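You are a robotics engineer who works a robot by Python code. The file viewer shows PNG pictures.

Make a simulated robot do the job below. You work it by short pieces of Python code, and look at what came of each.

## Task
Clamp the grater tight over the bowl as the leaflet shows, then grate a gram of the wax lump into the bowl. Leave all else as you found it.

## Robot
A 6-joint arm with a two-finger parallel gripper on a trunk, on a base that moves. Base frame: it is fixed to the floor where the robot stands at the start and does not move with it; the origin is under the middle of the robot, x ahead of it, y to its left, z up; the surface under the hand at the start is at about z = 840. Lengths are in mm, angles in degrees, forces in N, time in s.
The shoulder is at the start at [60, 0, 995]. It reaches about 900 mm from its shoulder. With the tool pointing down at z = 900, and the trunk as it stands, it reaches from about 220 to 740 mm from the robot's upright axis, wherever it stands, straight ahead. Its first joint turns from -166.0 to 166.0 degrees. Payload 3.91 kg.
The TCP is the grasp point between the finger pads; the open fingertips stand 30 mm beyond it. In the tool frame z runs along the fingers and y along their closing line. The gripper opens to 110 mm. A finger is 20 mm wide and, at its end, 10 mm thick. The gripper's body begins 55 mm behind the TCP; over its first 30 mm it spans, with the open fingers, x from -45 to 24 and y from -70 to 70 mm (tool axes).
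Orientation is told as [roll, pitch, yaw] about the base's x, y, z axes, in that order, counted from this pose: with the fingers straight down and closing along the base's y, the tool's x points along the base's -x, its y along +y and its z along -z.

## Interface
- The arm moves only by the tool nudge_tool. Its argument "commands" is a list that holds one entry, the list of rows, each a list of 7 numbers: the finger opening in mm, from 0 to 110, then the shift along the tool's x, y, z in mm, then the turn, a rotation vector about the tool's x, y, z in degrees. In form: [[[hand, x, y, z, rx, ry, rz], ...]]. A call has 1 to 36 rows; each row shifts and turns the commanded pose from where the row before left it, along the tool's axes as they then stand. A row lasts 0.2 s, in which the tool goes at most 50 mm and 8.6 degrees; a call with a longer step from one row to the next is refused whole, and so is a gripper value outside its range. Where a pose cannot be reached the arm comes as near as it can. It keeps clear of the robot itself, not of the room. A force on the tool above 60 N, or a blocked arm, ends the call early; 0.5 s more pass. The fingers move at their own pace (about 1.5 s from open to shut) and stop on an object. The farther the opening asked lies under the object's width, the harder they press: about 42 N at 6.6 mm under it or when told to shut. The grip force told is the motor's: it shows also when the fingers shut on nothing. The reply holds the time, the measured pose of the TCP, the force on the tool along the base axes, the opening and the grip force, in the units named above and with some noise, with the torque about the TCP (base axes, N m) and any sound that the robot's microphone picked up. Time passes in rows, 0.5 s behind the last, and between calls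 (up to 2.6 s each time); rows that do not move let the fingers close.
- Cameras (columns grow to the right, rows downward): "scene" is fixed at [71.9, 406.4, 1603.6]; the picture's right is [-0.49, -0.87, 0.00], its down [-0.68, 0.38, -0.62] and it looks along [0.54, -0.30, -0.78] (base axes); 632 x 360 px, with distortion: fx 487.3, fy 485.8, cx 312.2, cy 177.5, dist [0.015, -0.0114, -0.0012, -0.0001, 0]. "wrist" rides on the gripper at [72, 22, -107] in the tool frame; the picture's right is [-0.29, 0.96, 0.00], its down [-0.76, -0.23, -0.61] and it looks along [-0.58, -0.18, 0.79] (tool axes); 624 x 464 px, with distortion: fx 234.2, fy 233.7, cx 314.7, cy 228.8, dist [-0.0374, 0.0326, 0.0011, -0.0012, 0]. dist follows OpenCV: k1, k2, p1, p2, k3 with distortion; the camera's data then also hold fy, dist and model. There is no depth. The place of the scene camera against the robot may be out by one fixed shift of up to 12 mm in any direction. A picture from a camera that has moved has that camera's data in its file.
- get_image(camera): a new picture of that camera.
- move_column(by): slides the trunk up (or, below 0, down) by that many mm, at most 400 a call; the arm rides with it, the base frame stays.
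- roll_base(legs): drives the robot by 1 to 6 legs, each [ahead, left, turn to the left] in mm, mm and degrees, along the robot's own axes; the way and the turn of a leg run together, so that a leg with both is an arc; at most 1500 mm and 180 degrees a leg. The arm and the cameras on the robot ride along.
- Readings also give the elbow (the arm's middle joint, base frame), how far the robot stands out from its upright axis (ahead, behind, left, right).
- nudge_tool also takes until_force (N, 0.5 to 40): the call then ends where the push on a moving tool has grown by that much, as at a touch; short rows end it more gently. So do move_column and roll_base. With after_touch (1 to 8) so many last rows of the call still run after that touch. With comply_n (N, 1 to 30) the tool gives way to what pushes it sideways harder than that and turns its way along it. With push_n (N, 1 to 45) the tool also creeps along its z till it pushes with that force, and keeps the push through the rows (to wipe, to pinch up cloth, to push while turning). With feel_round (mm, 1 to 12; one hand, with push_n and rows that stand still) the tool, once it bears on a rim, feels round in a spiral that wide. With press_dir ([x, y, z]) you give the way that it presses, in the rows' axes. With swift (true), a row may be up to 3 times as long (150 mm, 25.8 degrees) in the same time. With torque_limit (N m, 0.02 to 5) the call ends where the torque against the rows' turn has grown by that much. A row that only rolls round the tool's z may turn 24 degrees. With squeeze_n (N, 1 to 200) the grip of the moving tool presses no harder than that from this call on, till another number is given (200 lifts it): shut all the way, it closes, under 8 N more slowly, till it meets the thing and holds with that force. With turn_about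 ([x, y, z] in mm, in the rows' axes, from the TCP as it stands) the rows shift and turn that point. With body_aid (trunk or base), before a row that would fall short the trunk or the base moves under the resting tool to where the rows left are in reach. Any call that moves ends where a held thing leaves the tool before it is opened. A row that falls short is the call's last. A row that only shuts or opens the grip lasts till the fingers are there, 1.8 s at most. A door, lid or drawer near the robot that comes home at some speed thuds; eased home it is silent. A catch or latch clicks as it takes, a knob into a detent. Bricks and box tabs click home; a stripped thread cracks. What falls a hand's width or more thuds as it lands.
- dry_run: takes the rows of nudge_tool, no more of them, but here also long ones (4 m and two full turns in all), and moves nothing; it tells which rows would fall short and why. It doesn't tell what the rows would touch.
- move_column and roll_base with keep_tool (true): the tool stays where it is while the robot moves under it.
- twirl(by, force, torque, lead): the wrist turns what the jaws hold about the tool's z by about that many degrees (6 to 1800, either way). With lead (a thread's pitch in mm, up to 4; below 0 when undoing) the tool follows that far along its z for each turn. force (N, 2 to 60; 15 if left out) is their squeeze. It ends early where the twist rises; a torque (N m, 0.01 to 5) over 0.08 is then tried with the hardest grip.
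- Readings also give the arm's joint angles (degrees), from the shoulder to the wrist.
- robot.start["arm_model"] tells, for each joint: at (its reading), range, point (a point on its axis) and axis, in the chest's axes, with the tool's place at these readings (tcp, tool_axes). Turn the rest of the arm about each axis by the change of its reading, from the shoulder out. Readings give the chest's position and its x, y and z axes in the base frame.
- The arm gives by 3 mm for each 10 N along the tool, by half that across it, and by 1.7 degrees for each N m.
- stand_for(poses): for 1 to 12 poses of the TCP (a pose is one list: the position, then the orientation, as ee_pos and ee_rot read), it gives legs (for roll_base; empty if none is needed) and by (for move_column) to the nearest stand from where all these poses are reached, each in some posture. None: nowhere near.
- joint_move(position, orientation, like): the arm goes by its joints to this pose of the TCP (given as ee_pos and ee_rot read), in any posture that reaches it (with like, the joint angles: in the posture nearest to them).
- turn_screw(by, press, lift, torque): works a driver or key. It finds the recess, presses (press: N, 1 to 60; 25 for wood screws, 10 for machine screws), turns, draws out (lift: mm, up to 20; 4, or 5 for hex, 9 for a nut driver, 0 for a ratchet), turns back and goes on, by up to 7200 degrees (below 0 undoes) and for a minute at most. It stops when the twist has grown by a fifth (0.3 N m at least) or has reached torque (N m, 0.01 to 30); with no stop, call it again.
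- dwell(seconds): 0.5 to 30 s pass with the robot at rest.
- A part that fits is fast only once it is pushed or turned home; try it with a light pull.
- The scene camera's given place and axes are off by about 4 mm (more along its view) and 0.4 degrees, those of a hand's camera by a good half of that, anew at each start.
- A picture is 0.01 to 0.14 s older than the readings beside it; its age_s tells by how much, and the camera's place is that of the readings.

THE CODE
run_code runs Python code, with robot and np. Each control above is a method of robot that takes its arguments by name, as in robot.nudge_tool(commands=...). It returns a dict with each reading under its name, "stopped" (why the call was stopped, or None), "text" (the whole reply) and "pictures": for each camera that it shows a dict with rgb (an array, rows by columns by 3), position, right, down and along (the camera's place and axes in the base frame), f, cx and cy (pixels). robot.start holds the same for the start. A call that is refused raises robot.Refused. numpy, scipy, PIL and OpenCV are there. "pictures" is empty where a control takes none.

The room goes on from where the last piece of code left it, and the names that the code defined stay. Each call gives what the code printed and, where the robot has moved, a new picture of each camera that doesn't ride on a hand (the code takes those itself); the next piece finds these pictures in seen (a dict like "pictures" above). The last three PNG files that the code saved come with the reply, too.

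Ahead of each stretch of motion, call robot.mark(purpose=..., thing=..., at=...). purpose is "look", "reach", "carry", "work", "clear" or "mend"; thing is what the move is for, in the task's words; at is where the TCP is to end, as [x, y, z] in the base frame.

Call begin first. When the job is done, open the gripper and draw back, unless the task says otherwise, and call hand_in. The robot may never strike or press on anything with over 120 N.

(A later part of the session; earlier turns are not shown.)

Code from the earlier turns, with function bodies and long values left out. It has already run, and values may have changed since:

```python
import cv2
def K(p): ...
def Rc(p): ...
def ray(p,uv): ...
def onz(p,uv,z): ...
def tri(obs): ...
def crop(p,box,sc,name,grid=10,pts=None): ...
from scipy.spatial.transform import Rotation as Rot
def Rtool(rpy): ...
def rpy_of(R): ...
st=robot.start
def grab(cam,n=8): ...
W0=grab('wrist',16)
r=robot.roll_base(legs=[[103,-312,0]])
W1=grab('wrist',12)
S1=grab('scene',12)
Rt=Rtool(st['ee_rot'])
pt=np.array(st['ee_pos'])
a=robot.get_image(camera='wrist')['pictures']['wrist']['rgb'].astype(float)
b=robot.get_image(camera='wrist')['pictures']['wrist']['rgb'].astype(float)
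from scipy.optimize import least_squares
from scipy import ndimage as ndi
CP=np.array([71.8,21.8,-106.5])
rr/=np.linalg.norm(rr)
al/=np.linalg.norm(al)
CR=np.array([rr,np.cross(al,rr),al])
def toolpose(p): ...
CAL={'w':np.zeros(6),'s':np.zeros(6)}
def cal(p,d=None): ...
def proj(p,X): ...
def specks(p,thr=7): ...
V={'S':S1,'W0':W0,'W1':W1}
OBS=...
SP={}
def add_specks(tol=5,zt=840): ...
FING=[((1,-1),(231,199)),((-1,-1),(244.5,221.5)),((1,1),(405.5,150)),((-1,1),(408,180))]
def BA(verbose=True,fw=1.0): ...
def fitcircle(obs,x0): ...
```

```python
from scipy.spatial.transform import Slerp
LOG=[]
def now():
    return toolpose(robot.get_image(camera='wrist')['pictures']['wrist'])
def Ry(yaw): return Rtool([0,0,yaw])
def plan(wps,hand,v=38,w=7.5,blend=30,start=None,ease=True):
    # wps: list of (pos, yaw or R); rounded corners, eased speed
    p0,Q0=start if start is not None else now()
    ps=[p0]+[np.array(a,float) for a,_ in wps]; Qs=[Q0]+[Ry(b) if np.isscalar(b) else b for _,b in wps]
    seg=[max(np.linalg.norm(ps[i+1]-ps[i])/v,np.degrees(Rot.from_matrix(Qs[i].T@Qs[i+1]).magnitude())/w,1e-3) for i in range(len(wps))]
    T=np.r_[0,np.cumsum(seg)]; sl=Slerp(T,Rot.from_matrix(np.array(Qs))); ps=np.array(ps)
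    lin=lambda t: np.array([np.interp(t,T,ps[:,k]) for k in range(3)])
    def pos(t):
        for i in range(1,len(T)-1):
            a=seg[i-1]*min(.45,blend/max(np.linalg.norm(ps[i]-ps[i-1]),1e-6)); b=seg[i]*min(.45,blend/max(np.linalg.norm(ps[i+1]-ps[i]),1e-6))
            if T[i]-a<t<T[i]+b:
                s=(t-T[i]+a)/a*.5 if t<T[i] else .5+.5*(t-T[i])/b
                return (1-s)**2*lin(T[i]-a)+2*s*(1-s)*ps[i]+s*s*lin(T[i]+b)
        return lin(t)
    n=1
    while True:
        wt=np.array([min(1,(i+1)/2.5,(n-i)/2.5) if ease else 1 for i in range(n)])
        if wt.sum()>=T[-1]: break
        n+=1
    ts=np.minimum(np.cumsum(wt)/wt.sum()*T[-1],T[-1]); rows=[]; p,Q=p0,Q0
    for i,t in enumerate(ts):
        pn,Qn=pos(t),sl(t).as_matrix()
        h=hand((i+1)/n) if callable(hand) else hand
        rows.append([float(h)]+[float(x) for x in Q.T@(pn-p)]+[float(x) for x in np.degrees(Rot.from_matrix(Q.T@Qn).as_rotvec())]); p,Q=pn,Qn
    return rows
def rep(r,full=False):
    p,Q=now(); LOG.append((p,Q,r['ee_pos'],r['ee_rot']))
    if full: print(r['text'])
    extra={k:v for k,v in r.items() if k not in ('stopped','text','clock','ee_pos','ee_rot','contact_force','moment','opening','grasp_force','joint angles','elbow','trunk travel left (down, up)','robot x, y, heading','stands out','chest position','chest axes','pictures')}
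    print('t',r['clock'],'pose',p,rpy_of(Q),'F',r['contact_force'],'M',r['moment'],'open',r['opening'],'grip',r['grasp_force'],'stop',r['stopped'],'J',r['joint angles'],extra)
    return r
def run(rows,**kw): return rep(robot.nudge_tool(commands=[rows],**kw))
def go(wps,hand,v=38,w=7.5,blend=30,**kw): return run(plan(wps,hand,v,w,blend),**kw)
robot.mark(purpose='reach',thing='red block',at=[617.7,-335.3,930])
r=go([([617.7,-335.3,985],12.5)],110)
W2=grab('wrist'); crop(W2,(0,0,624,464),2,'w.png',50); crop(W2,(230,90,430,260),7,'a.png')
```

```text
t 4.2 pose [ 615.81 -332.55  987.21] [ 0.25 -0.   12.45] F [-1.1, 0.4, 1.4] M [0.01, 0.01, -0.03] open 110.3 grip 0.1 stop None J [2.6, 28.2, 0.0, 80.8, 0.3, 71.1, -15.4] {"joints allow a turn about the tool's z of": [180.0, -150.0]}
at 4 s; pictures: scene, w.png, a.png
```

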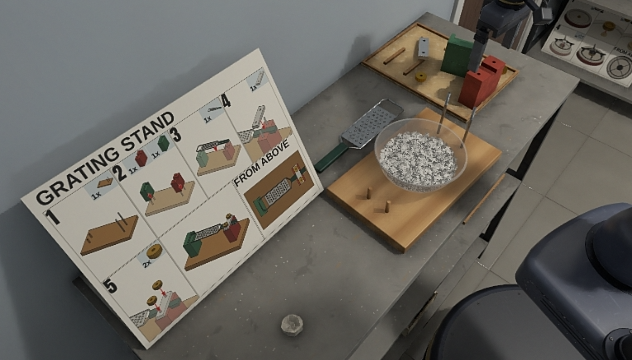

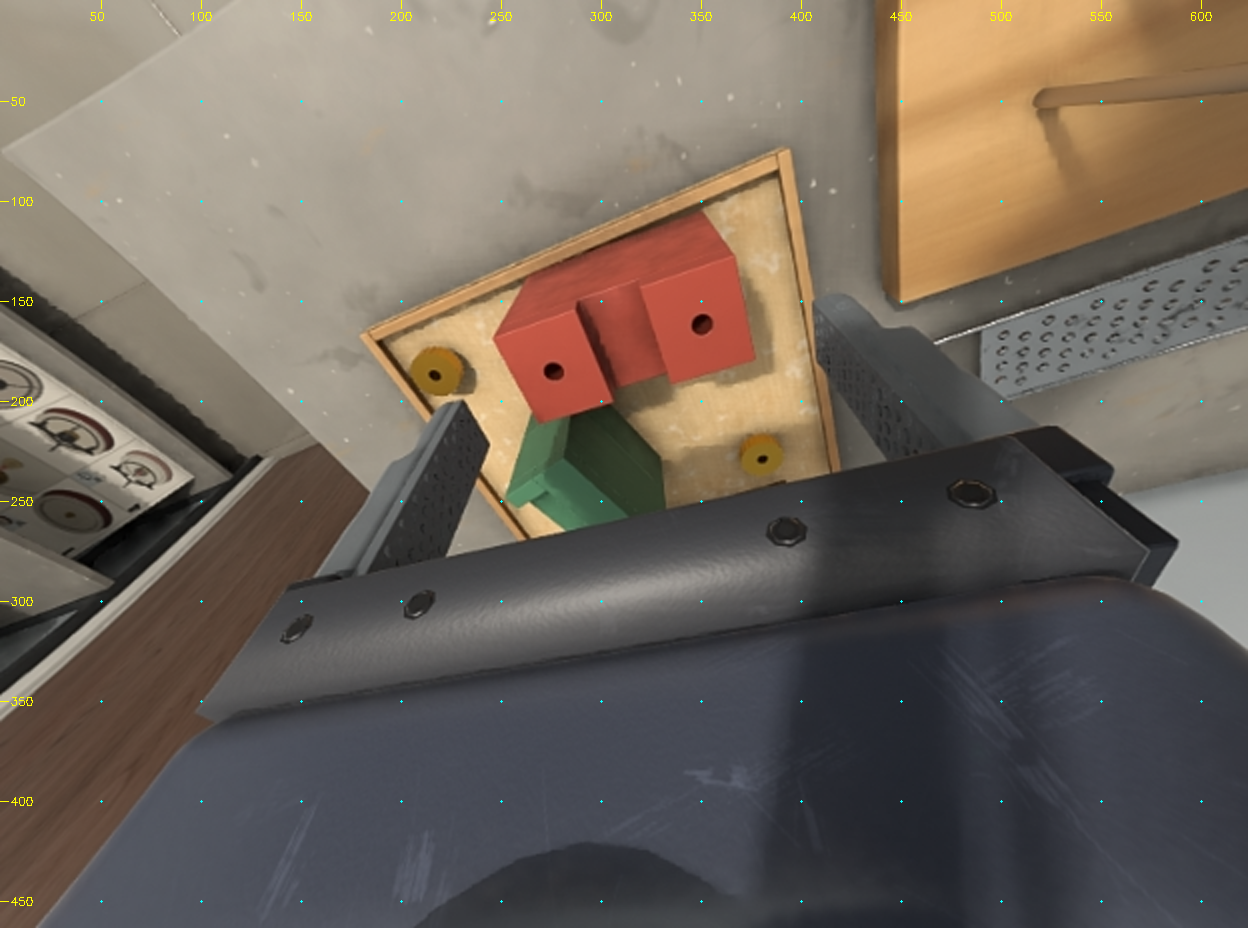

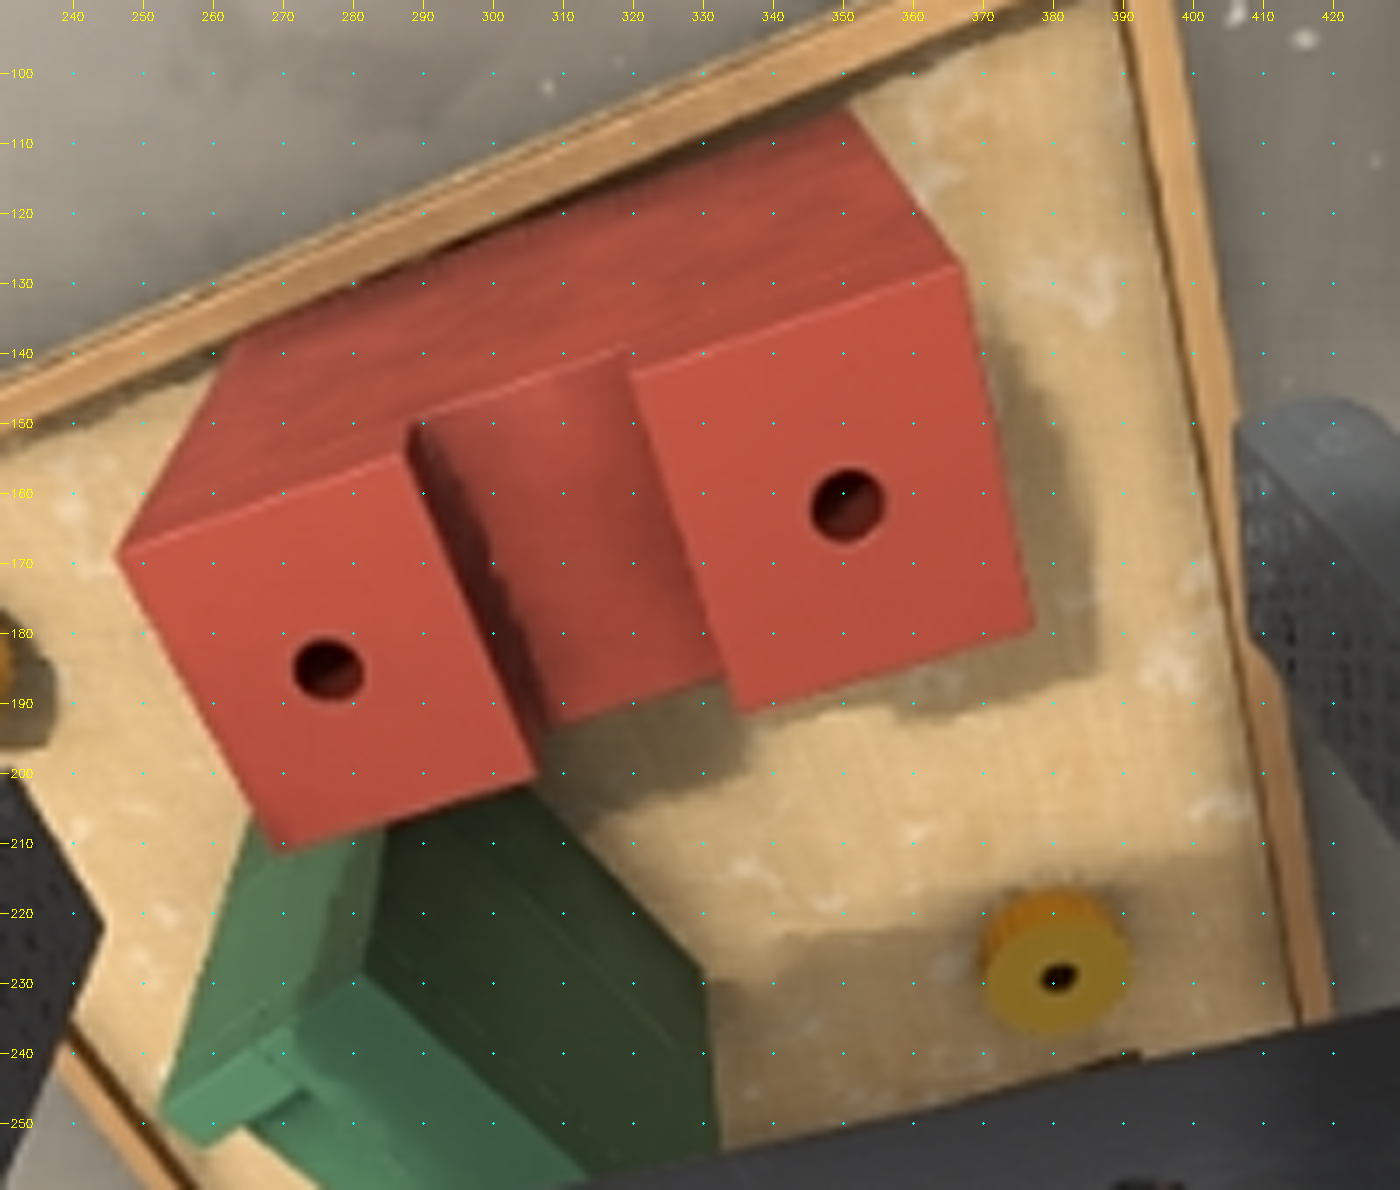

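```python
def blob(p,uv,rad=9,ch=0,dark=True):
    x,y=int(round(uv[0])),int(round(uv[1])); w=p['rgb'][y-rad:y+rad+1,x-rad:x+rad+1,ch].astype(float)
    if not dark: w=255-w
    ring=np.median(np.r_[w[0],w[-1],w[:,0],w[:,-1]]); u=cv2.resize(w,None,fx=8,fy=8,interpolation=cv2.INTER_CUBIC)
    m=u<ring-0.38*(ring-w.min()); lab,_=ndi.label(m); m=lab==lab[rad*8+4,rad*8+4]
    c=max(cv2.findContours(m.astype(np.uint8),cv2.RETR_EXTERNAL,cv2.CHAIN_APPROX_NONE)[0],key=len); (cx,cy),ax,an=cv2.fitEllipse(c)
    return (x-rad+(cx+.5)/8-.5,y-rad+(cy+.5)/8-.5)
def addobs(v,**kw):
    for k,uv in kw.items(): OBS.setdefault(k,{})[v]=uv
V['W2']=W2
addobs('W2',redhole=blob(W2,(276.5,185)),redhole2=blob(W2,(350.7,162)),redc=(269.3,212),redc2=(245.8,169),nutA=blob(W2,(381,229),6),nutB=blob(W2,(217,187.5),6),gc=(281.3,229),gc2=(252,248.7))
addobs('S',redhole2=(478,73.3),nutA=(420.7,75),gc=(481.3,51.3),gc2=(485.8,42)); addobs('W1',nutB=blob(W1,(316.4,219.3),5))
print(add_specks()); PT=BA()
q=cal(W2); z=PT['redhole'][2]
print(np.array([onz(q,uv,z) for uv in [(245.8,169),(269.3,212),(377.5,179),(367,127.5),(286.8,154.7),(319.7,143.3),(271.3,185),(281.7,185)]]))
for a in LOG: print(a[0],a[2],a[3])
print(r['text'])
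```

```text
18
w [-2.28 -2.44  0.75  0.08 -0.21 -0.13] [1.07 0.51 1.79 0.11 0.17 0.11] 
s [-9.83  0.97 -2.12 -0.28 -0.51 -0.04] table 842.6075062841054 fing [-0.1   1.87 -0.06] [-0.04 -0.2   0.1   0.24  0.22  0.14 -0.26 -0.16]
S 25 rms 0.15 [-0.  0. -0. -0. -0. -0.]
W0 16 rms 0.10 [-0.53 -1.26 -0.25  0.04 -0.01 -0.04]
W1 23 rms 0.11 [ 0.11  0.03 -0.15 -0.01  0.01 -0.01]
W2 19 rms 0.09 [-0.09 -0.02  0.25  0.   -0.01  0.01]
cNR [ 450.73 -251.02  867.08] [1.75 2.81 4.43] max res 0.0
cFL [544.57 104.27 865.29] [1.58 1.47 2.36] max res 0.2
cFR [ 631.99 -201.09  865.37] [1.26 0.75 2.25] max res 0.1
rodNb [ 500.5 -187.1  868.1] [1.9  1.66 3.63] max res 0.0
rodFb [ 555.99 -171.87  867.98] [1.06 0.67 2.11] max res 0.3
rodNt [ 501.96 -189.38  973.99] [3.07 2.78 4.01] max res 0.2
pegNb [444.28  36.22 866.9 ] [1.31 1.28 2.42] max res 0.3
pegFb [486.61  48.19 867.26] [1.4  1.29 2.39] max res 0.2
pegNt [443.58  35.63 896.32] [1.29 1.27 2.31] max res 0.1
pegFt [485.55  47.38 895.92] [1.39 1.3  2.33] max res 0.3
tblR [ 547.08 -598.13  842.89] [1.6  2.52 3.72] max res 0.1
trayNR [ 630.38 -479.39  856.53] [1.71 1.08 2.93] max res 0.2
trayNL [ 563.96 -261.16  854.09] [1.13 0.61 2.3 ] max res 0.2
redhole [ 623.57 -363.67  931.3 ] [1.27 0.37 2.24] max res 0.1
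redc [ 648.1  -374.18  929.92] [1.38 0.42 2.28] max res 0.2
redc2 [ 608.54 -383.34  931.51] [1.24 0.45 2.26] max res 0.3
redhole2 [ 609.38 -307.56  931.01] [1.2  0.39 2.28] max res 0.2
nutA [ 727.07 -259.48  863.07] [1.6  0.65 2.44] max res 0.0
nutB [ 654.37 -443.4   862.97] [1.62 0.88 2.83] max res 0.1
gc [ 666.6  -367.08  929.94] [1.64 0.6  2.5 ] max res 0.1
gc2 [ 686.46 -397.74  931.24] [1.96 0.94 2.68] max res 0.1
[[ 608.82 -383.73  931.3 ]
 [ 647.36 -373.82  931.3 ]
 [ 624.22 -287.09  931.3 ]
 [ 586.42 -297.1   931.3 ]
 [ 600.64 -352.35  931.3 ]
 [ 594.47 -328.81  931.3 ]
 [ 623.1  -367.58  931.3 ]
 [ 623.73 -359.68  931.3 ]]
[ 615.81 -332.55  987.21] [615.7, -331.4, 986.0] [0.2, 0.1, 12.4]
clock: 4.2
ee_pos: [615.7, -331.4, 986.0]
ee_rot: [0.2, 0.1, 12.4]
contact_force: [-1.1, 0.4, 1.4]
moment: [0.01, 0.01, -0.03]
opening: 110.3
grasp_force: 0.1
joint angles: [2.6, 28.2, 0.0, 80.8, 0.3, 71.1, -15.4]
elbow: [308.7, -318.9, 1331.5]
joints allow a turn about the tool's z of: [180.0, -150.0]
trunk travel left (down, up): [-435.0, 155.0]
robot x, y, heading: [103.2, -310.2, -0.3]
stands out: [561.0, 296.0, 296.0, 296.0]
chest position: [102.6, -309.7, 994.6]
chest axes: [[1.0, -0.0068, -0.0007], [0.0068, 1.0, -0.0004], [0.0007, 0.0004, 1.0]]
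at 4 s; pictures: none, as the robot has not moved
```

```python
r=go([([616.5,-335.6,926],14.4)],104,v=25)
W3=grab('wrist'); crop(W3,(0,0,624,464),2,'w.png',50)
```

```text
t 5.5 pose [ 615.97 -339.08  926.1 ] [-0.23  0.39 14.37] F [-0.5, 0.4, -0.1] M [0.01, -0.01, 0.01] open 103.9 grip 0.2 stop None J [3.0, 33.1, 0.0, 85.1, -0.4, 62.2, -17.6] {"joints allow a turn about the tool's z of": [190.0, -150.0]}
at 6 s; pictures: scene, w.png
```

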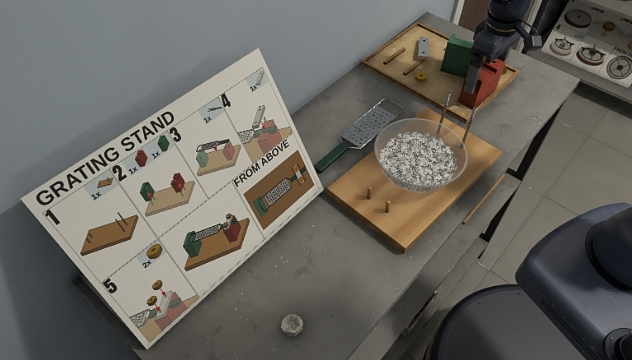

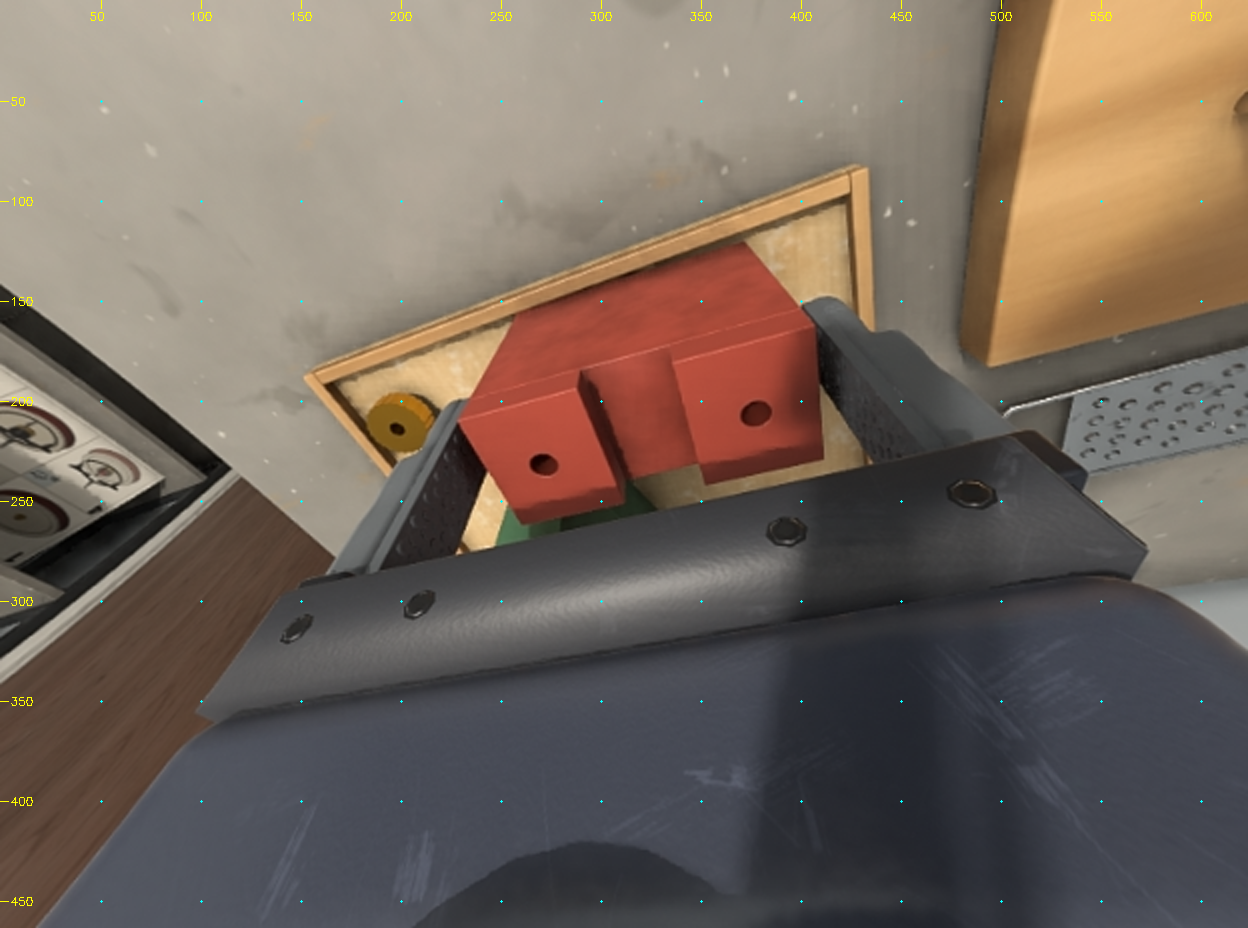

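```python
V['W3']=W3
addobs('W3',redhole=blob(W3,(271.5,232),12),redhole2=blob(W3,(377.5,206),12),nutB=blob(W3,(198.5,214),7))
print(add_specks()); PT=BA()
for a in LOG: print(a[0],a[2],a[3])
am=st['arm_model']
def FK(J,cp=(102.6,-309.7,994.6),yaw=-0.39):
    T=np.array(am['tcp'],float); Q=np.array(am['tool_axes']).T
    for i in range(6,-1,-1):
        ax=np.array(am['axis'][i]); 
        if not ax.any(): continue
        M=Rot.from_rotvec(ax/np.linalg.norm(ax)*np.radians(J[i]-am['at'][i])).as_matrix(); c=np.array(am['point'][i]); T=c+M@(T-c); Q=M@Q
    M=Rot.from_euler('z',yaw,degrees=True).as_matrix(); return M@T+cp,rpy_of(M@Q)
print(FK(r['joint angles']),FK([2.6, 28.2, 0.0, 80.8, 0.3, 71.1, -15.4]),FK(am['at']),toolpose(W1)[0])
```

```text
24
w [-2.94 -2.38  0.85  0.11 -0.03 -0.11] [1.02 0.51 1.8  0.1  0.15 0.11] 
s [-6.33 -1.71 -4.26 -0.33 -0.39 -0.07] table 843.5447823122005 fing [-0.14  1.71 -0.15] [-0.02 -0.22  0.09  0.25  0.21  0.12 -0.23 -0.16]
S 24 rms 0.15 [-0. -0. -0. -0. -0. -0.]
W0 15 rms 0.10 [-0.86 -2.17 -0.46  0.05 -0.02 -0.05]
W1 23 rms 0.11 [ 0.12  0.02 -0.22 -0.01  0.01 -0.01]
W2 26 rms 0.10 [ 0.23 -0.15  0.26  0.01  0.02  0.04]
W3 19 rms 0.06 [-0.79  0.15  0.07 -0.01 -0.02 -0.03]
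cNR [ 450.51 -251.27  868.34] [1.73 2.81 4.36] max res 0.0
cFL [543.97 102.26 866.06] [1.59 1.45 2.27] max res 0.2
cFR [ 631.25 -202.02  865.78] [1.23 0.72 2.14] max res 0.1
rodNb [ 500.02 -187.63  869.25] [1.88 1.68 3.56] max res 0.0
rodFb [ 555.62 -172.75  868.46] [1.03 0.67 2.02] max res 0.3
rodNt [ 501.62 -189.68  974.77] [3.03 2.79 3.97] max res 0.2
pegNb [444.17  34.59 867.96] [1.31 1.29 2.35] max res 0.3
pegFb [486.29  46.48 868.21] [1.41 1.29 2.32] max res 0.2
pegNt [443.56  34.03 897.24] [1.3  1.28 2.26] max res 0.1
pegFt [485.32  45.7  896.73] [1.4  1.3  2.26] max res 0.3
tblR [ 546.45 -597.44  843.87] [1.57 2.46 3.65] max res 0.2
trayNR [ 629.51 -479.22  857.12] [1.67 1.03 2.82] max res 0.2
trayNL [ 563.45 -261.8   854.75] [1.11 0.59 2.21] max res 0.2
redhole [ 623.   -363.96  931.55] [1.23 0.33 2.1 ] max res 0.1
redc [ 647.47 -374.38  930.07] [1.35 0.4  2.2 ] max res 0.2
redc2 [ 608.07 -383.49  931.76] [1.22 0.43 2.19] max res 0.3
redhole2 [ 608.98 -308.    931.13] [1.16 0.34 2.07] max res 0.2
nutA [ 725.93 -260.28  863.22] [1.58 0.62 2.32] max res 0.0
nutB [ 653.16 -443.28  863.95] [1.46 0.78 2.44] max res 0.2
gc [ 665.84 -367.29  930.14] [1.61 0.58 2.43] max res 0.2
gc2 [ 685.61 -397.84  931.4 ] [1.92 0.93 2.6 ] max res 0.1
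[ 615.81 -332.55  987.21] [615.7, -331.4, 986.0] [0.2, 0.1, 12.4]
[ 615.97 -339.08  926.1 ] [617.3, -338.9, 925.0] [-0.2, 0.4, 14.4]
(array([ 615.37, -338.42,  926.03]), array([-0.21,  0.47, 14.4 ])) (array([ 614.64, -332.94,  987.13]), array([ 0.31, -0.  , 12.31])) (array([ 541.63, -409.19, 1022.9 ]), array([ 0.01, -0.03, -0.39])) [ 543.56 -410.02 1021.98]
at 6 s; pictures: none, as the robot has not moved
```

```python
p,Q=now(); print(p,rpy_of(Q)); print(toolpose(W3)[0],toolpose(W2)[0])
print(robot.dry_run(commands=[[[104,0,0,0,0,0,0],[104,-400,0,0,0,0,0]]]))
```

```text
[ 615.97 -339.08  926.1 ] [-0.23  0.39 14.37]
[ 615.96 -339.09  926.1 ] [ 615.81 -332.55  987.21]
{'stopped': None, 'text': 'would fall short: row 2 (row 2: joint 3 at its end (1 is at the shoulder); short by 162.0 mm and 0.0 degrees; no clear posture reaches the last pose from here; it does with the base 200.0 mm ahead and 0.0 to the left and the trunk moved by 150.0; with body_aid the robot looks for a place from which the rows are in reach)', 'would fall short': 'row 2 (row 2: joint 3 at its end (1 is at the shoulder); short by 162.0 mm and 0.0 degrees; no clear posture reaches the last pose from here; it does with the base 200.0 mm ahead and 0.0 to the left and the trunk moved by 150.0; with body_aid the robot looks for a place from which the rows are in reach)', 'pictures': {}}
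at 6 s; pictures: scene
```

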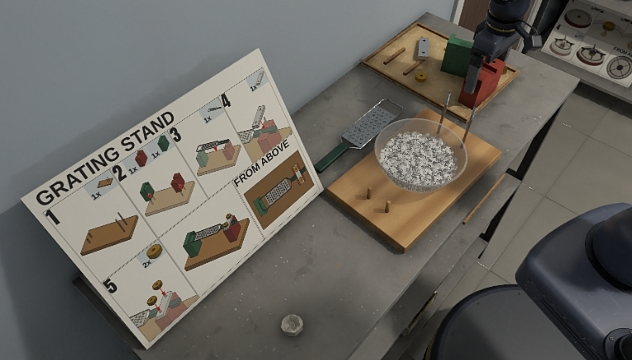

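```python
def apply(C,rows):
    p,Q=C
    for x in rows: p=p+Q@np.array(x[1:4]); Q=Q@Rot.from_rotvec(np.radians(x[4:7])).as_matrix()
    return p,Q
CMD=apply((np.array([617.7,-335.3,985]),Ry(12.5)),plan([([616.5,-335.6,926],14.4)],104,start=toolpose(W2)))
def run(rows,**kw):
    global CMD
    r=rep(robot.nudge_tool(commands=[rows],**kw)); CMD=apply(CMD,rows); p,Q=now()
    print('   minus cmd',p-CMD[0],np.degrees(Rot.from_matrix(Q@CMD[1].T).as_rotvec()))
    return r
def still(h,n=1): return [[h,0,0,0,0,0,0]]*n
r=run(plan([([616,-336,926],14.2)],100)+still(80,1))
W4=grab('wrist'); crop(W4,(200,100,460,290),5,'w.png')
```

```text
t 6.2 pose [ 615.44 -335.85  926.17] [-0.24 -0.3  14.48] F [-0.3, -0.3, -1.3] M [-0.1, -0.01, -0.01] open 89.8 grip 41.9 stop None J [2.7, 32.7, 0.0, 85.7, -0.1, 61.4, -17.5] {"joints allow a turn about the tool's z of": [190.0, -150.0]}
   minus cmd [-3.04 -0.32  2.46] [-0.23  0.02  0.2 ]
at 6 s; pictures: scene, w.png
```

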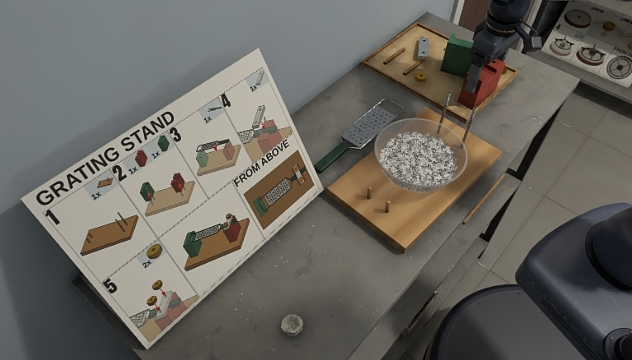

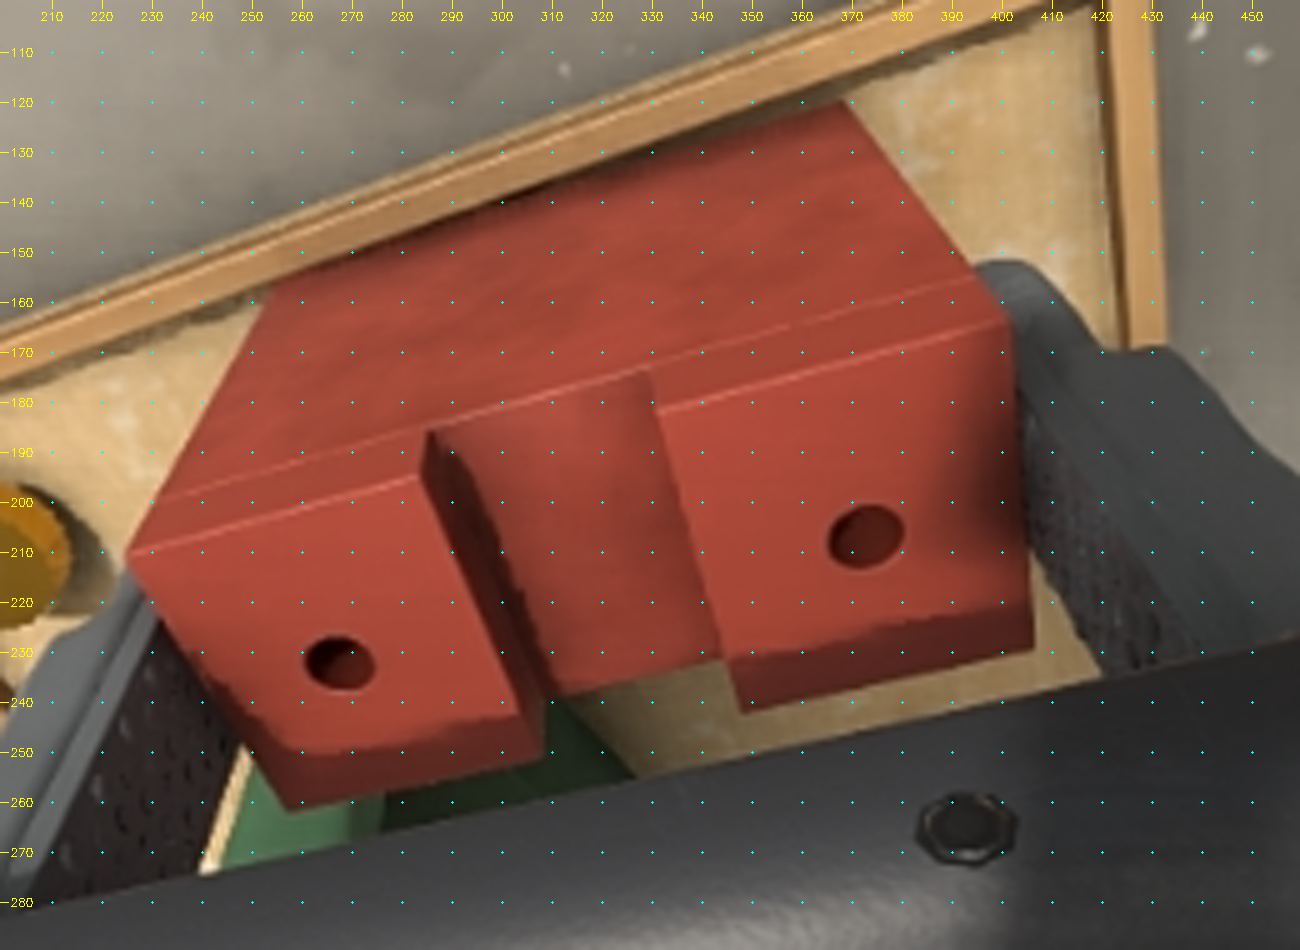

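```python
CMD=(CMD[0]+np.array([-2.5,0,2.3]),CMD[1])
def go(wps,hand,v=38,w=7.5,blend=30,tail=[],head=[],**kw): return run(head+plan(wps,hand,v,w,blend,start=CMD)+tail,**kw)
robot.mark(purpose='carry',thing='red block onto the long rods',at=[528,-180,944])
r=go([([616,-336,1045],14.4),([535,-206,1070],-74.5)],80,blend=25)
W5=grab('wrist'); S5=grab('scene'); crop(W5,(0,0,624,464),2,'w.png',50); crop(W5,(200,80,460,290),6,'a.png'); crop(S5,(420,10,540,160),8,'b.png')
```

```text
t 10.0 pose [ 535.18 -207.94 1067.84] [ -0.15  -0.14 -74.43] F [-0.3, 0.4, -2.3] M [0.05, 0.0, 0.0] open 89.8 grip 41.9 stop None J [-15.9, 14.1, 0.0, 84.7, 0.0, 81.2, 89.9] {"joints allow a turn about the tool's z of": [80.0, -260.0]}
   minus cmd [ 0.18 -1.94 -2.16] [-0.18  0.11  0.07]
at 10 s; pictures: scene, w.png, a.png, b.png
```

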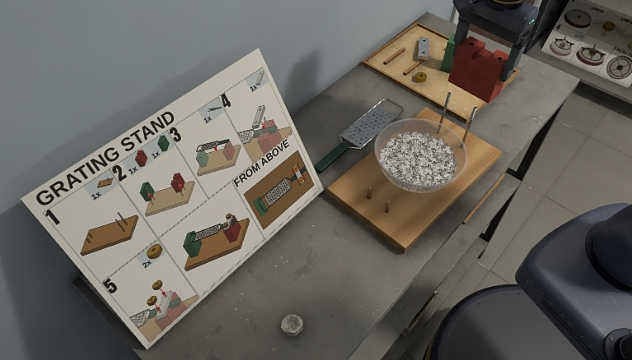

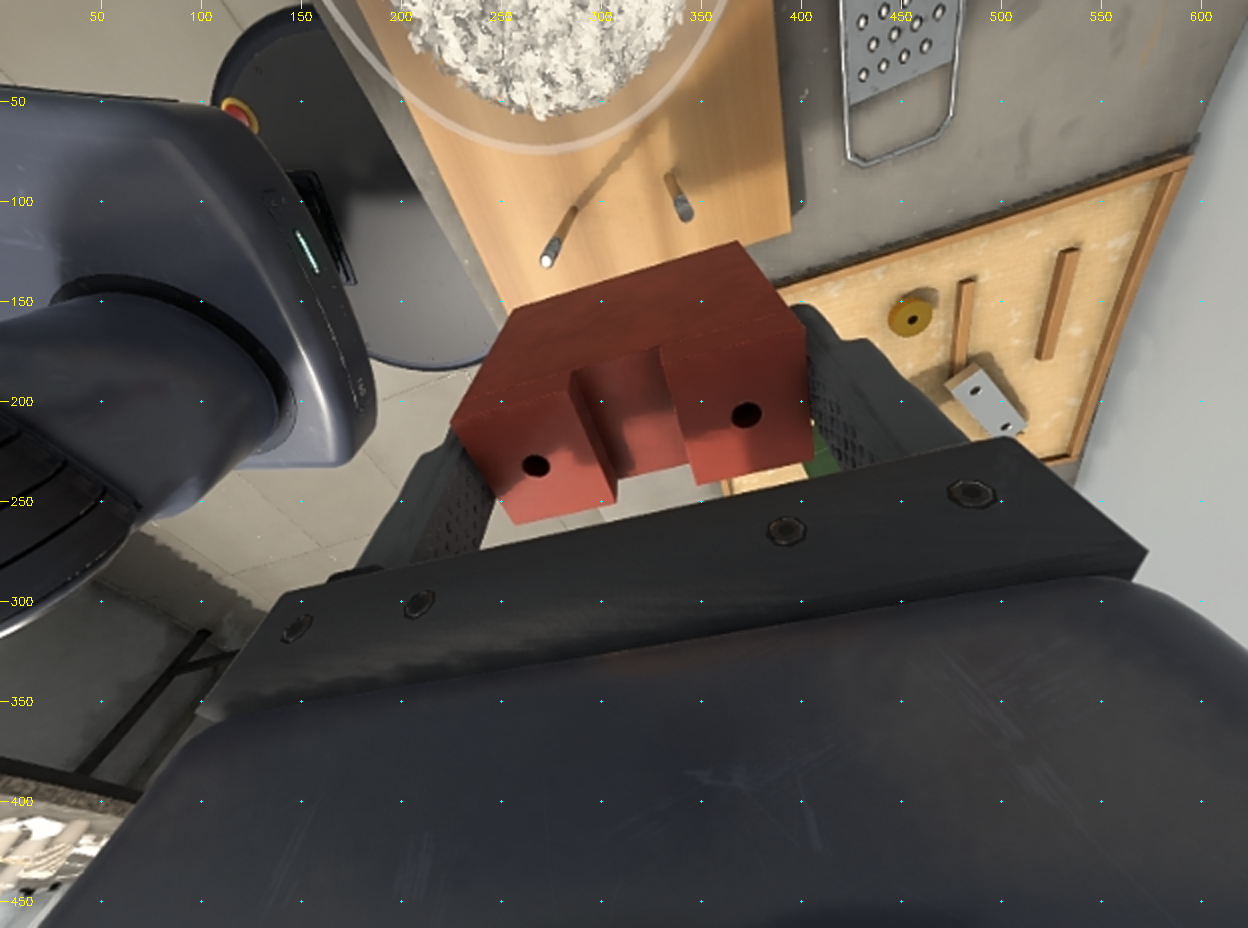

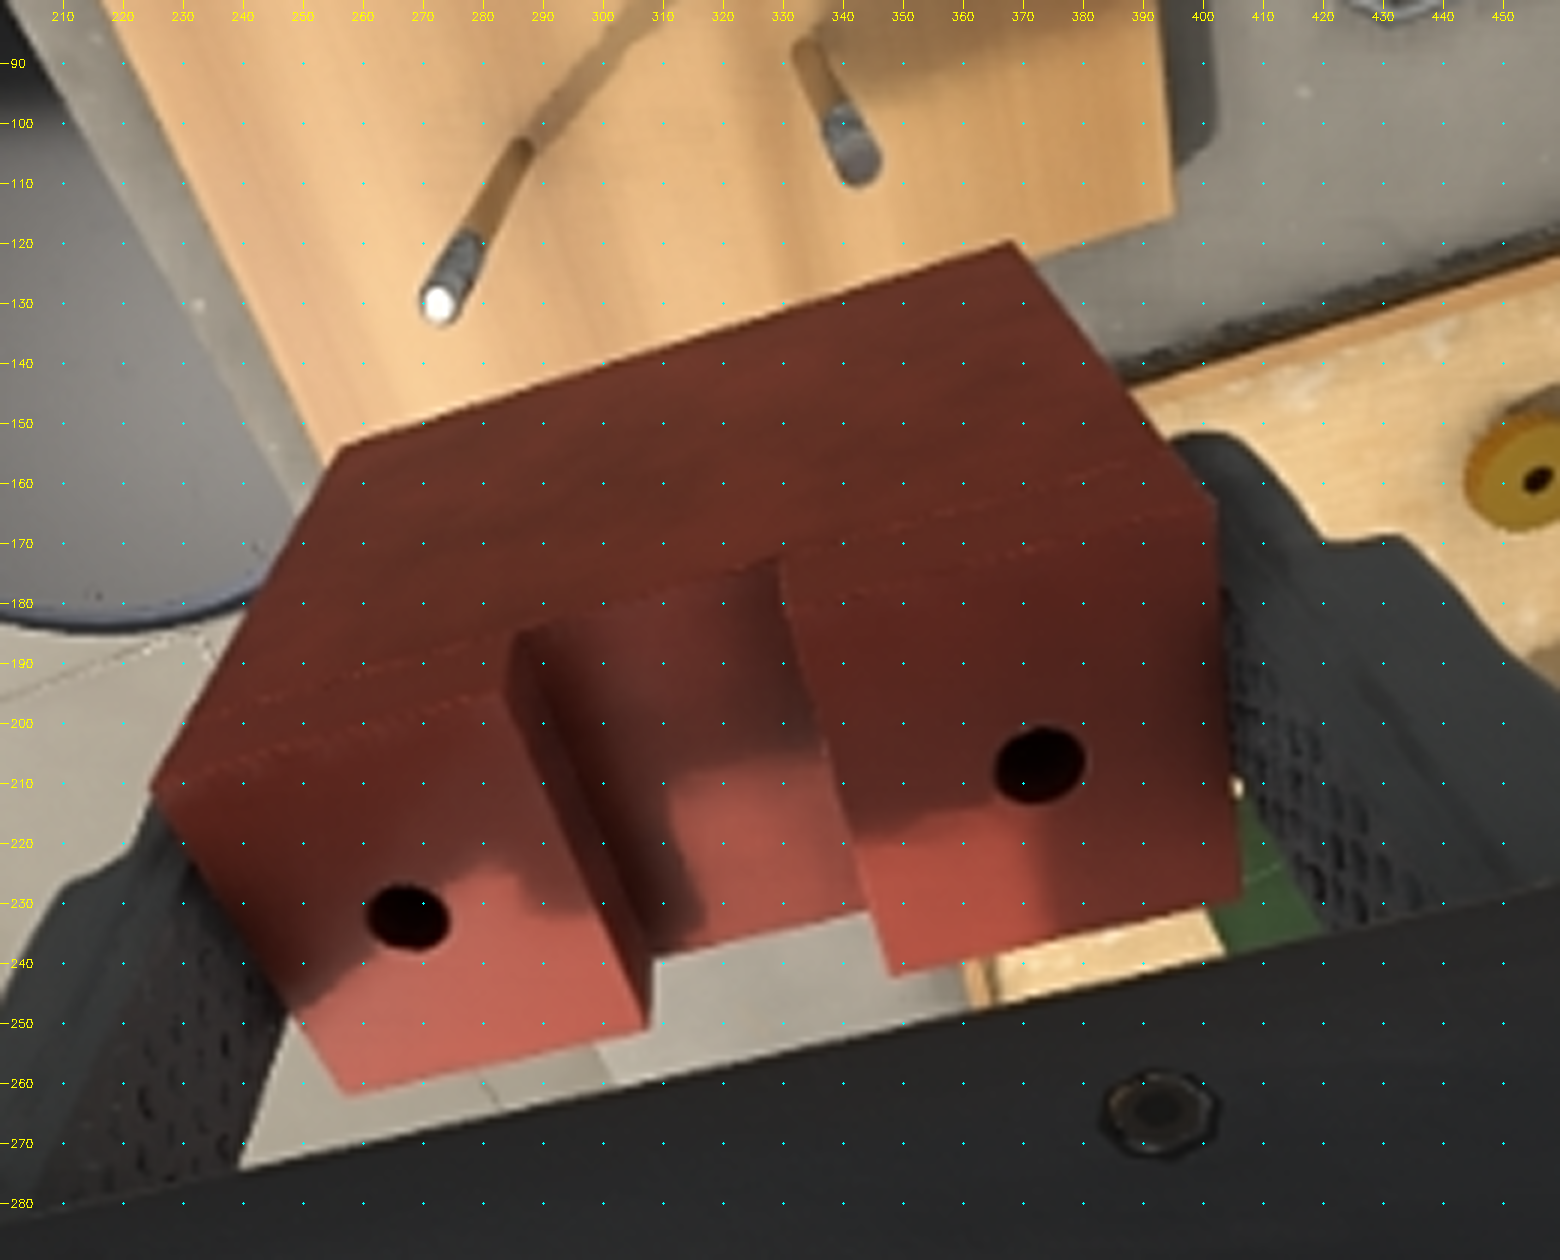

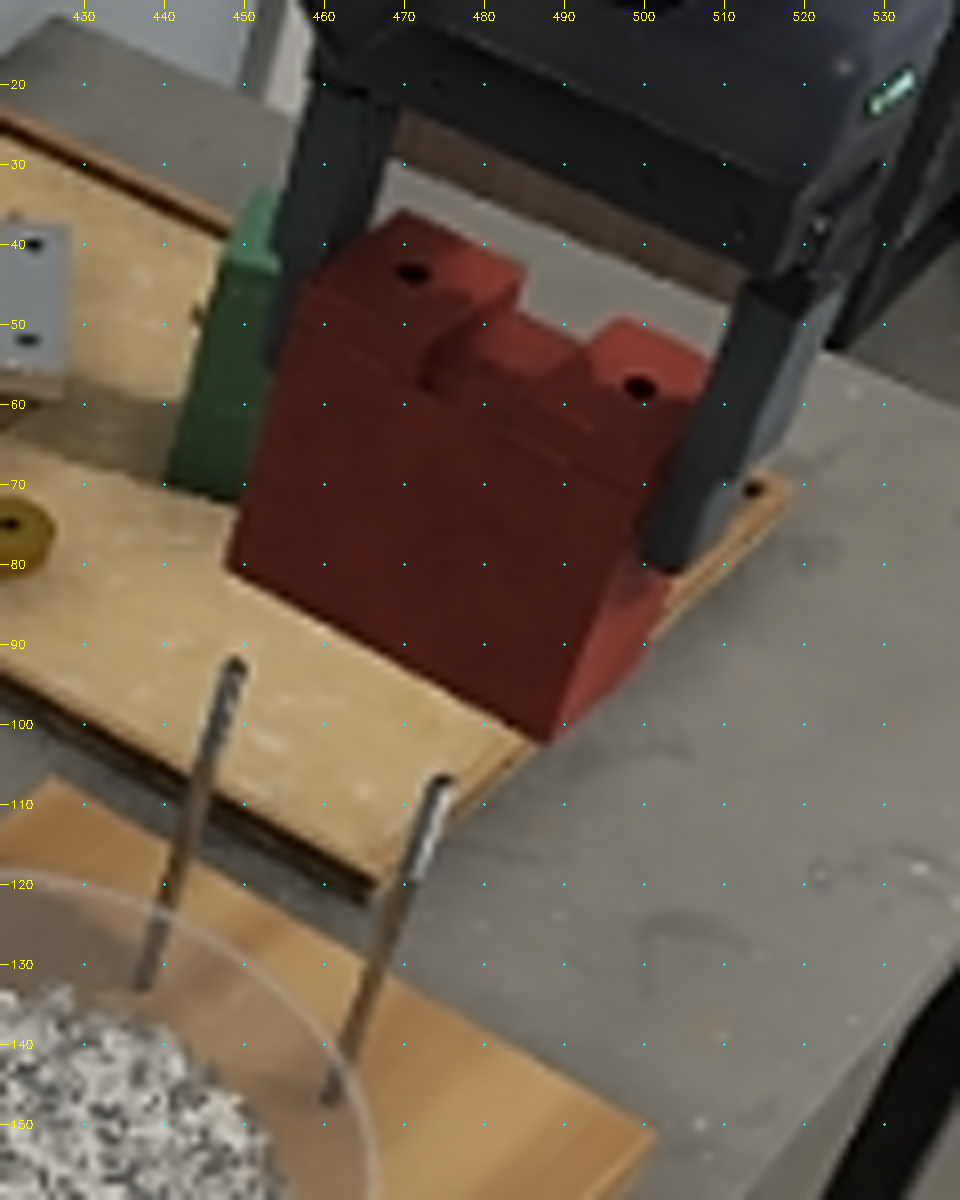

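```python
V['W5']=W5; SP['W5']=[(417,94.7)]
addobs('W5',rodNt=(272.5,130.2),rodFt=(342.7,107),rodNb=(286.7,104.2),rodFb=(333.7,88),cFR=(395.3,115.3),nutA=blob(W5,(455.8,159.4),5),bar1=blob(W5,(487.5,195.3),5),bar2=blob(W5,(503,213.3),4),
  h5a=blob(W5,(267.5,232.3),12),h5b=blob(W5,(372.7,207),12),b5a=(256.3,153.8),b5b=(368.3,119.3),trayFL=(596.5,75.5))
addobs('S',rodFt=(449,92.5),bar1=(423,52),bar2=(423.6,40),h5a=(499.4,57.8),h5b=(471.1,43.5),b5a=(488,103),b5b=(447.3,80.5))
del OBS['trayFL']
print(add_specks()); PT=BA()
def fitbody(obs,x0,prior=None):
    # obs: (cam, model point fn, uv); x=[pos3, rotvec3 (after yaw), extra...]
    def res(x):
        M=Rot.from_euler('xyz',x[3:6],degrees=True).as_matrix()
        o=[(proj(q,x[:3]+M@np.array(f(x) if callable(f) else f))[0]-uv)/0.3 for q,f,uv in obs]
        if prior: o.append(np.array(prior(x)))
        return np.concatenate(o)
    s=least_squares(res,np.array(x0,float)); return s.x,s.fun*.3
q=cal(W5); qs=cal(S5)
ob=[(q,lambda x:(-29,0,x[6]),OBS['h5a']['W5']),(q,lambda x:(29,0,x[6]),OBS['h5b']['W5']),(q,(-45,20,0),(256.3,153.8)),(q,(45,20,0),(368.3,119.3)),
(q,lambda x:(-45,20,x[6]),(224,210.7)),(q,lambda x:(45,20,x[6]),(402.3,163)),(q,lambda x:(-45,-20,x[6]),(257.3,262.3)),(q,lambda x:(45,-20,x[6]),(406.5,229.3)),
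(qs,lambda x:(-29,0,x[6]),OBS['h5a']['S']),(qs,lambda x:(29,0,x[6]),OBS['h5b']['S']),(qs,(-45,20,0),(488,103)),(qs,(45,20,0),(447.3,80.5))]
xb,f=fitbody(ob,[535,-208,990,0,0,15.5,82]); print(xb,f)
t,Q=toolpose(W5); print(Q.T@(xb[:3]-t))
xb2,f=fitbody(ob[:8],[535,-208,990,0,0,15.5,82]); print(xb2,f)
for z in (972,975,978): 
    a,b=onz(q,(272.5,130.2),z),onz(q,(342.7,107),z); print((a+b)/2,np.linalg.norm(a-b),np.degrees(np.arctan2(*(b-a)[1::-1])))
```

```text
22
w [-3.07 -2.73  1.84  0.03 -0.2  -0.19] [0.62 0.44 1.24 0.1  0.12 0.11] 
s [-8.7   1.19 -5.15 -0.36 -0.53 -0.06] table 841.6373238685628 fing [-0.2   1.28 -0.36] [-0.27 -0.29 -0.13  0.19  0.05  0.14 -0.45 -0.15]
S 28 rms 0.14 [-0.  0. -0. -0. -0. -0.]
W0 13 rms 0.13 [-0.15 -1.01 -0.34  0.09 -0.   -0.03]
W1 23 rms 0.11 [ 0.29  0.01 -0.16 -0.01  0.02 -0.01]
W2 26 rms 0.10 [ 0.17 -0.08  0.16  0.    0.01  0.04]
W3 19 rms 0.06 [-1.08  0.24  0.14 -0.01 -0.02 -0.03]
W5 12 rms 0.12 [-0.16  0.07 -0.06 -0.01 -0.02 -0.  ]
cNR [ 451.06 -250.64  866.53] [1.51 2.85 4.08] max res 0.0
cFL [544.52 104.11 864.7 ] [1.15 1.18 1.75] max res 0.2
cFR [ 632.04 -201.34  864.77] [0.43 0.46 1.35] max res 0.2
rodNb [ 501.13 -186.92  866.91] [0.51 0.58 1.53] max res 0.2
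rodFb [ 556.35 -171.56  866.7 ] [0.4  0.5  1.25] max res 0.5
rodNt [ 500.3  -187.49  975.43] [0.38 0.51 1.29] max res 0.4
pegNb [444.48  36.16 866.18] [0.91 1.04 1.75] max res 0.2
pegFb [486.74  48.11 866.58] [0.98 1.05 1.74] max res 0.1
pegNt [443.81  35.6  895.5 ] [0.9  1.05 1.66] max res 0.2
pegFt [485.71  47.34 895.14] [0.98 1.07 1.68] max res 0.4
tblR [ 547.52 -597.52  842.49] [1.22 2.32 3.13] max res 0.1
trayNR [ 630.6  -479.12  855.96] [1.26 0.99 2.26] max res 0.2
trayNL [ 564.33 -261.19  853.18] [0.54 0.54 1.47] max res 0.2
redhole [ 623.93 -363.82  930.41] [0.66 0.31 1.44] max res 0.2
redc [ 648.49 -374.2   928.96] [0.78 0.37 1.54] max res 0.1
redc2 [ 609.   -383.39  930.51] [0.67 0.4  1.56] max res 0.4
redhole2 [ 609.94 -307.7   929.82] [0.57 0.32 1.42] max res 0.2
nutA [ 727.14 -259.52  862.2 ] [0.68 0.47 1.55] max res 0.1
nutB [ 654.48 -443.16  862.51] [0.98 0.75 1.86] max res 0.2
gc [ 667.   -367.12  928.95] [1.1  0.56 1.81] max res 0.2
gc2 [ 686.77 -397.7   930.33] [1.46 0.89 2.01] max res 0.1
rodFt [ 555.85 -171.38  976.42] [0.41 0.54 1.65] max res 0.1
bar1 [ 789.85 -313.1   867.34] [3.33 2.61 4.03] max res 0.0
bar2 [ 833.62 -350.3   861.38] [4.87 3.84 5.16] max res 0.2
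h5a [ 507.76 -215.7  1072.42] [0.4  0.88 1.5 ] max res 0.0
h5b [ 563.33 -200.33 1072.59] [0.62 1.16 1.98] max res 0.0
b5a [ 487.62 -201.55  989.94] [0.44 0.64 1.54] max res 0.3
b5b [ 573.3  -177.25  990.74] [0.48 0.57 1.7 ] max res 0.0
[ 535.67 -208.62  989.63    0.13   -0.07   15.53   81.59] [ 0.73  0.19  0.03  0.18 -0.6   0.08  0.45  0.05 -0.17 -0.25 -0.41 -0.23 -0.18  0.08  0.41  0.35  0.25  0.41  0.02  0.42 -0.12  0.4  -0.24  0.27]
[-0.59  0.5  78.21]
[ 535.64 -208.85  988.43    0.02   -0.02   15.51   82.68] [ 0.77  0.16 -0.03  0.15 -0.28 -0.2   0.07  0.   -0.08 -0.31 -0.53 -0.23 -0.18  0.09  0.3   0.34]
[ 527.79 -180.09  972.  ] 58.94129469181829 16.016373421556423
[ 527.9  -179.44  975.  ] 58.05839724745563 16.016373421556402
[ 528.01 -178.78  978.  ] 57.17549980309298 16.016373421556413
at 10 s; pictures: none, as the robot has not moved
```

```python
def to_point(off,X,yaw,hand,tilt=True,**kw):
    # move so that the tool point off lands on X, corrected by the present error of the arm
    p,Q=now(); Qn=Ry(yaw) if tilt else Rot.from_euler('z',yaw-rpy_of(Q)[2],degrees=True).as_matrix()@Q
    pn=np.array(X)-Qn@off
    r=go([(CMD[0]+pn-p,Qn@Q.T@CMD[1])],hand,**kw); p,Q=now(); print('   point at',p+Q@off); return r
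offR=np.array([-0.65,0.5,78.5])
r=to_point(offR,[527.95,-179.4,979.5],-73.95,80,tilt=False,v=16)
S6=grab('scene'); W6=grab('wrist'); crop(S6,(420,50,520,160),10,'b.png'); crop(W6,(0,0,624,464),2,'w.png',50)
```

```text
t 11.2 pose [ 526.56 -178.15 1058.89] [ -0.23  -0.01 -74.28] F [0.2, 0.4, -2.4] M [0.05, 0.02, 0.02] open 89.8 grip 41.6 stop None J [-20.3, 14.7, 0.0, 85.7, 0.0, 79.7, 94.2] {"joints allow a turn about the tool's z of": [70.0, -260.0]}
   minus cmd [-0.7  -1.42 -1.27] [-0.07  0.22 -0.26]
   point at [ 526.92 -178.74  980.38]
at 11 s; pictures: scene, b.png, w.png
```

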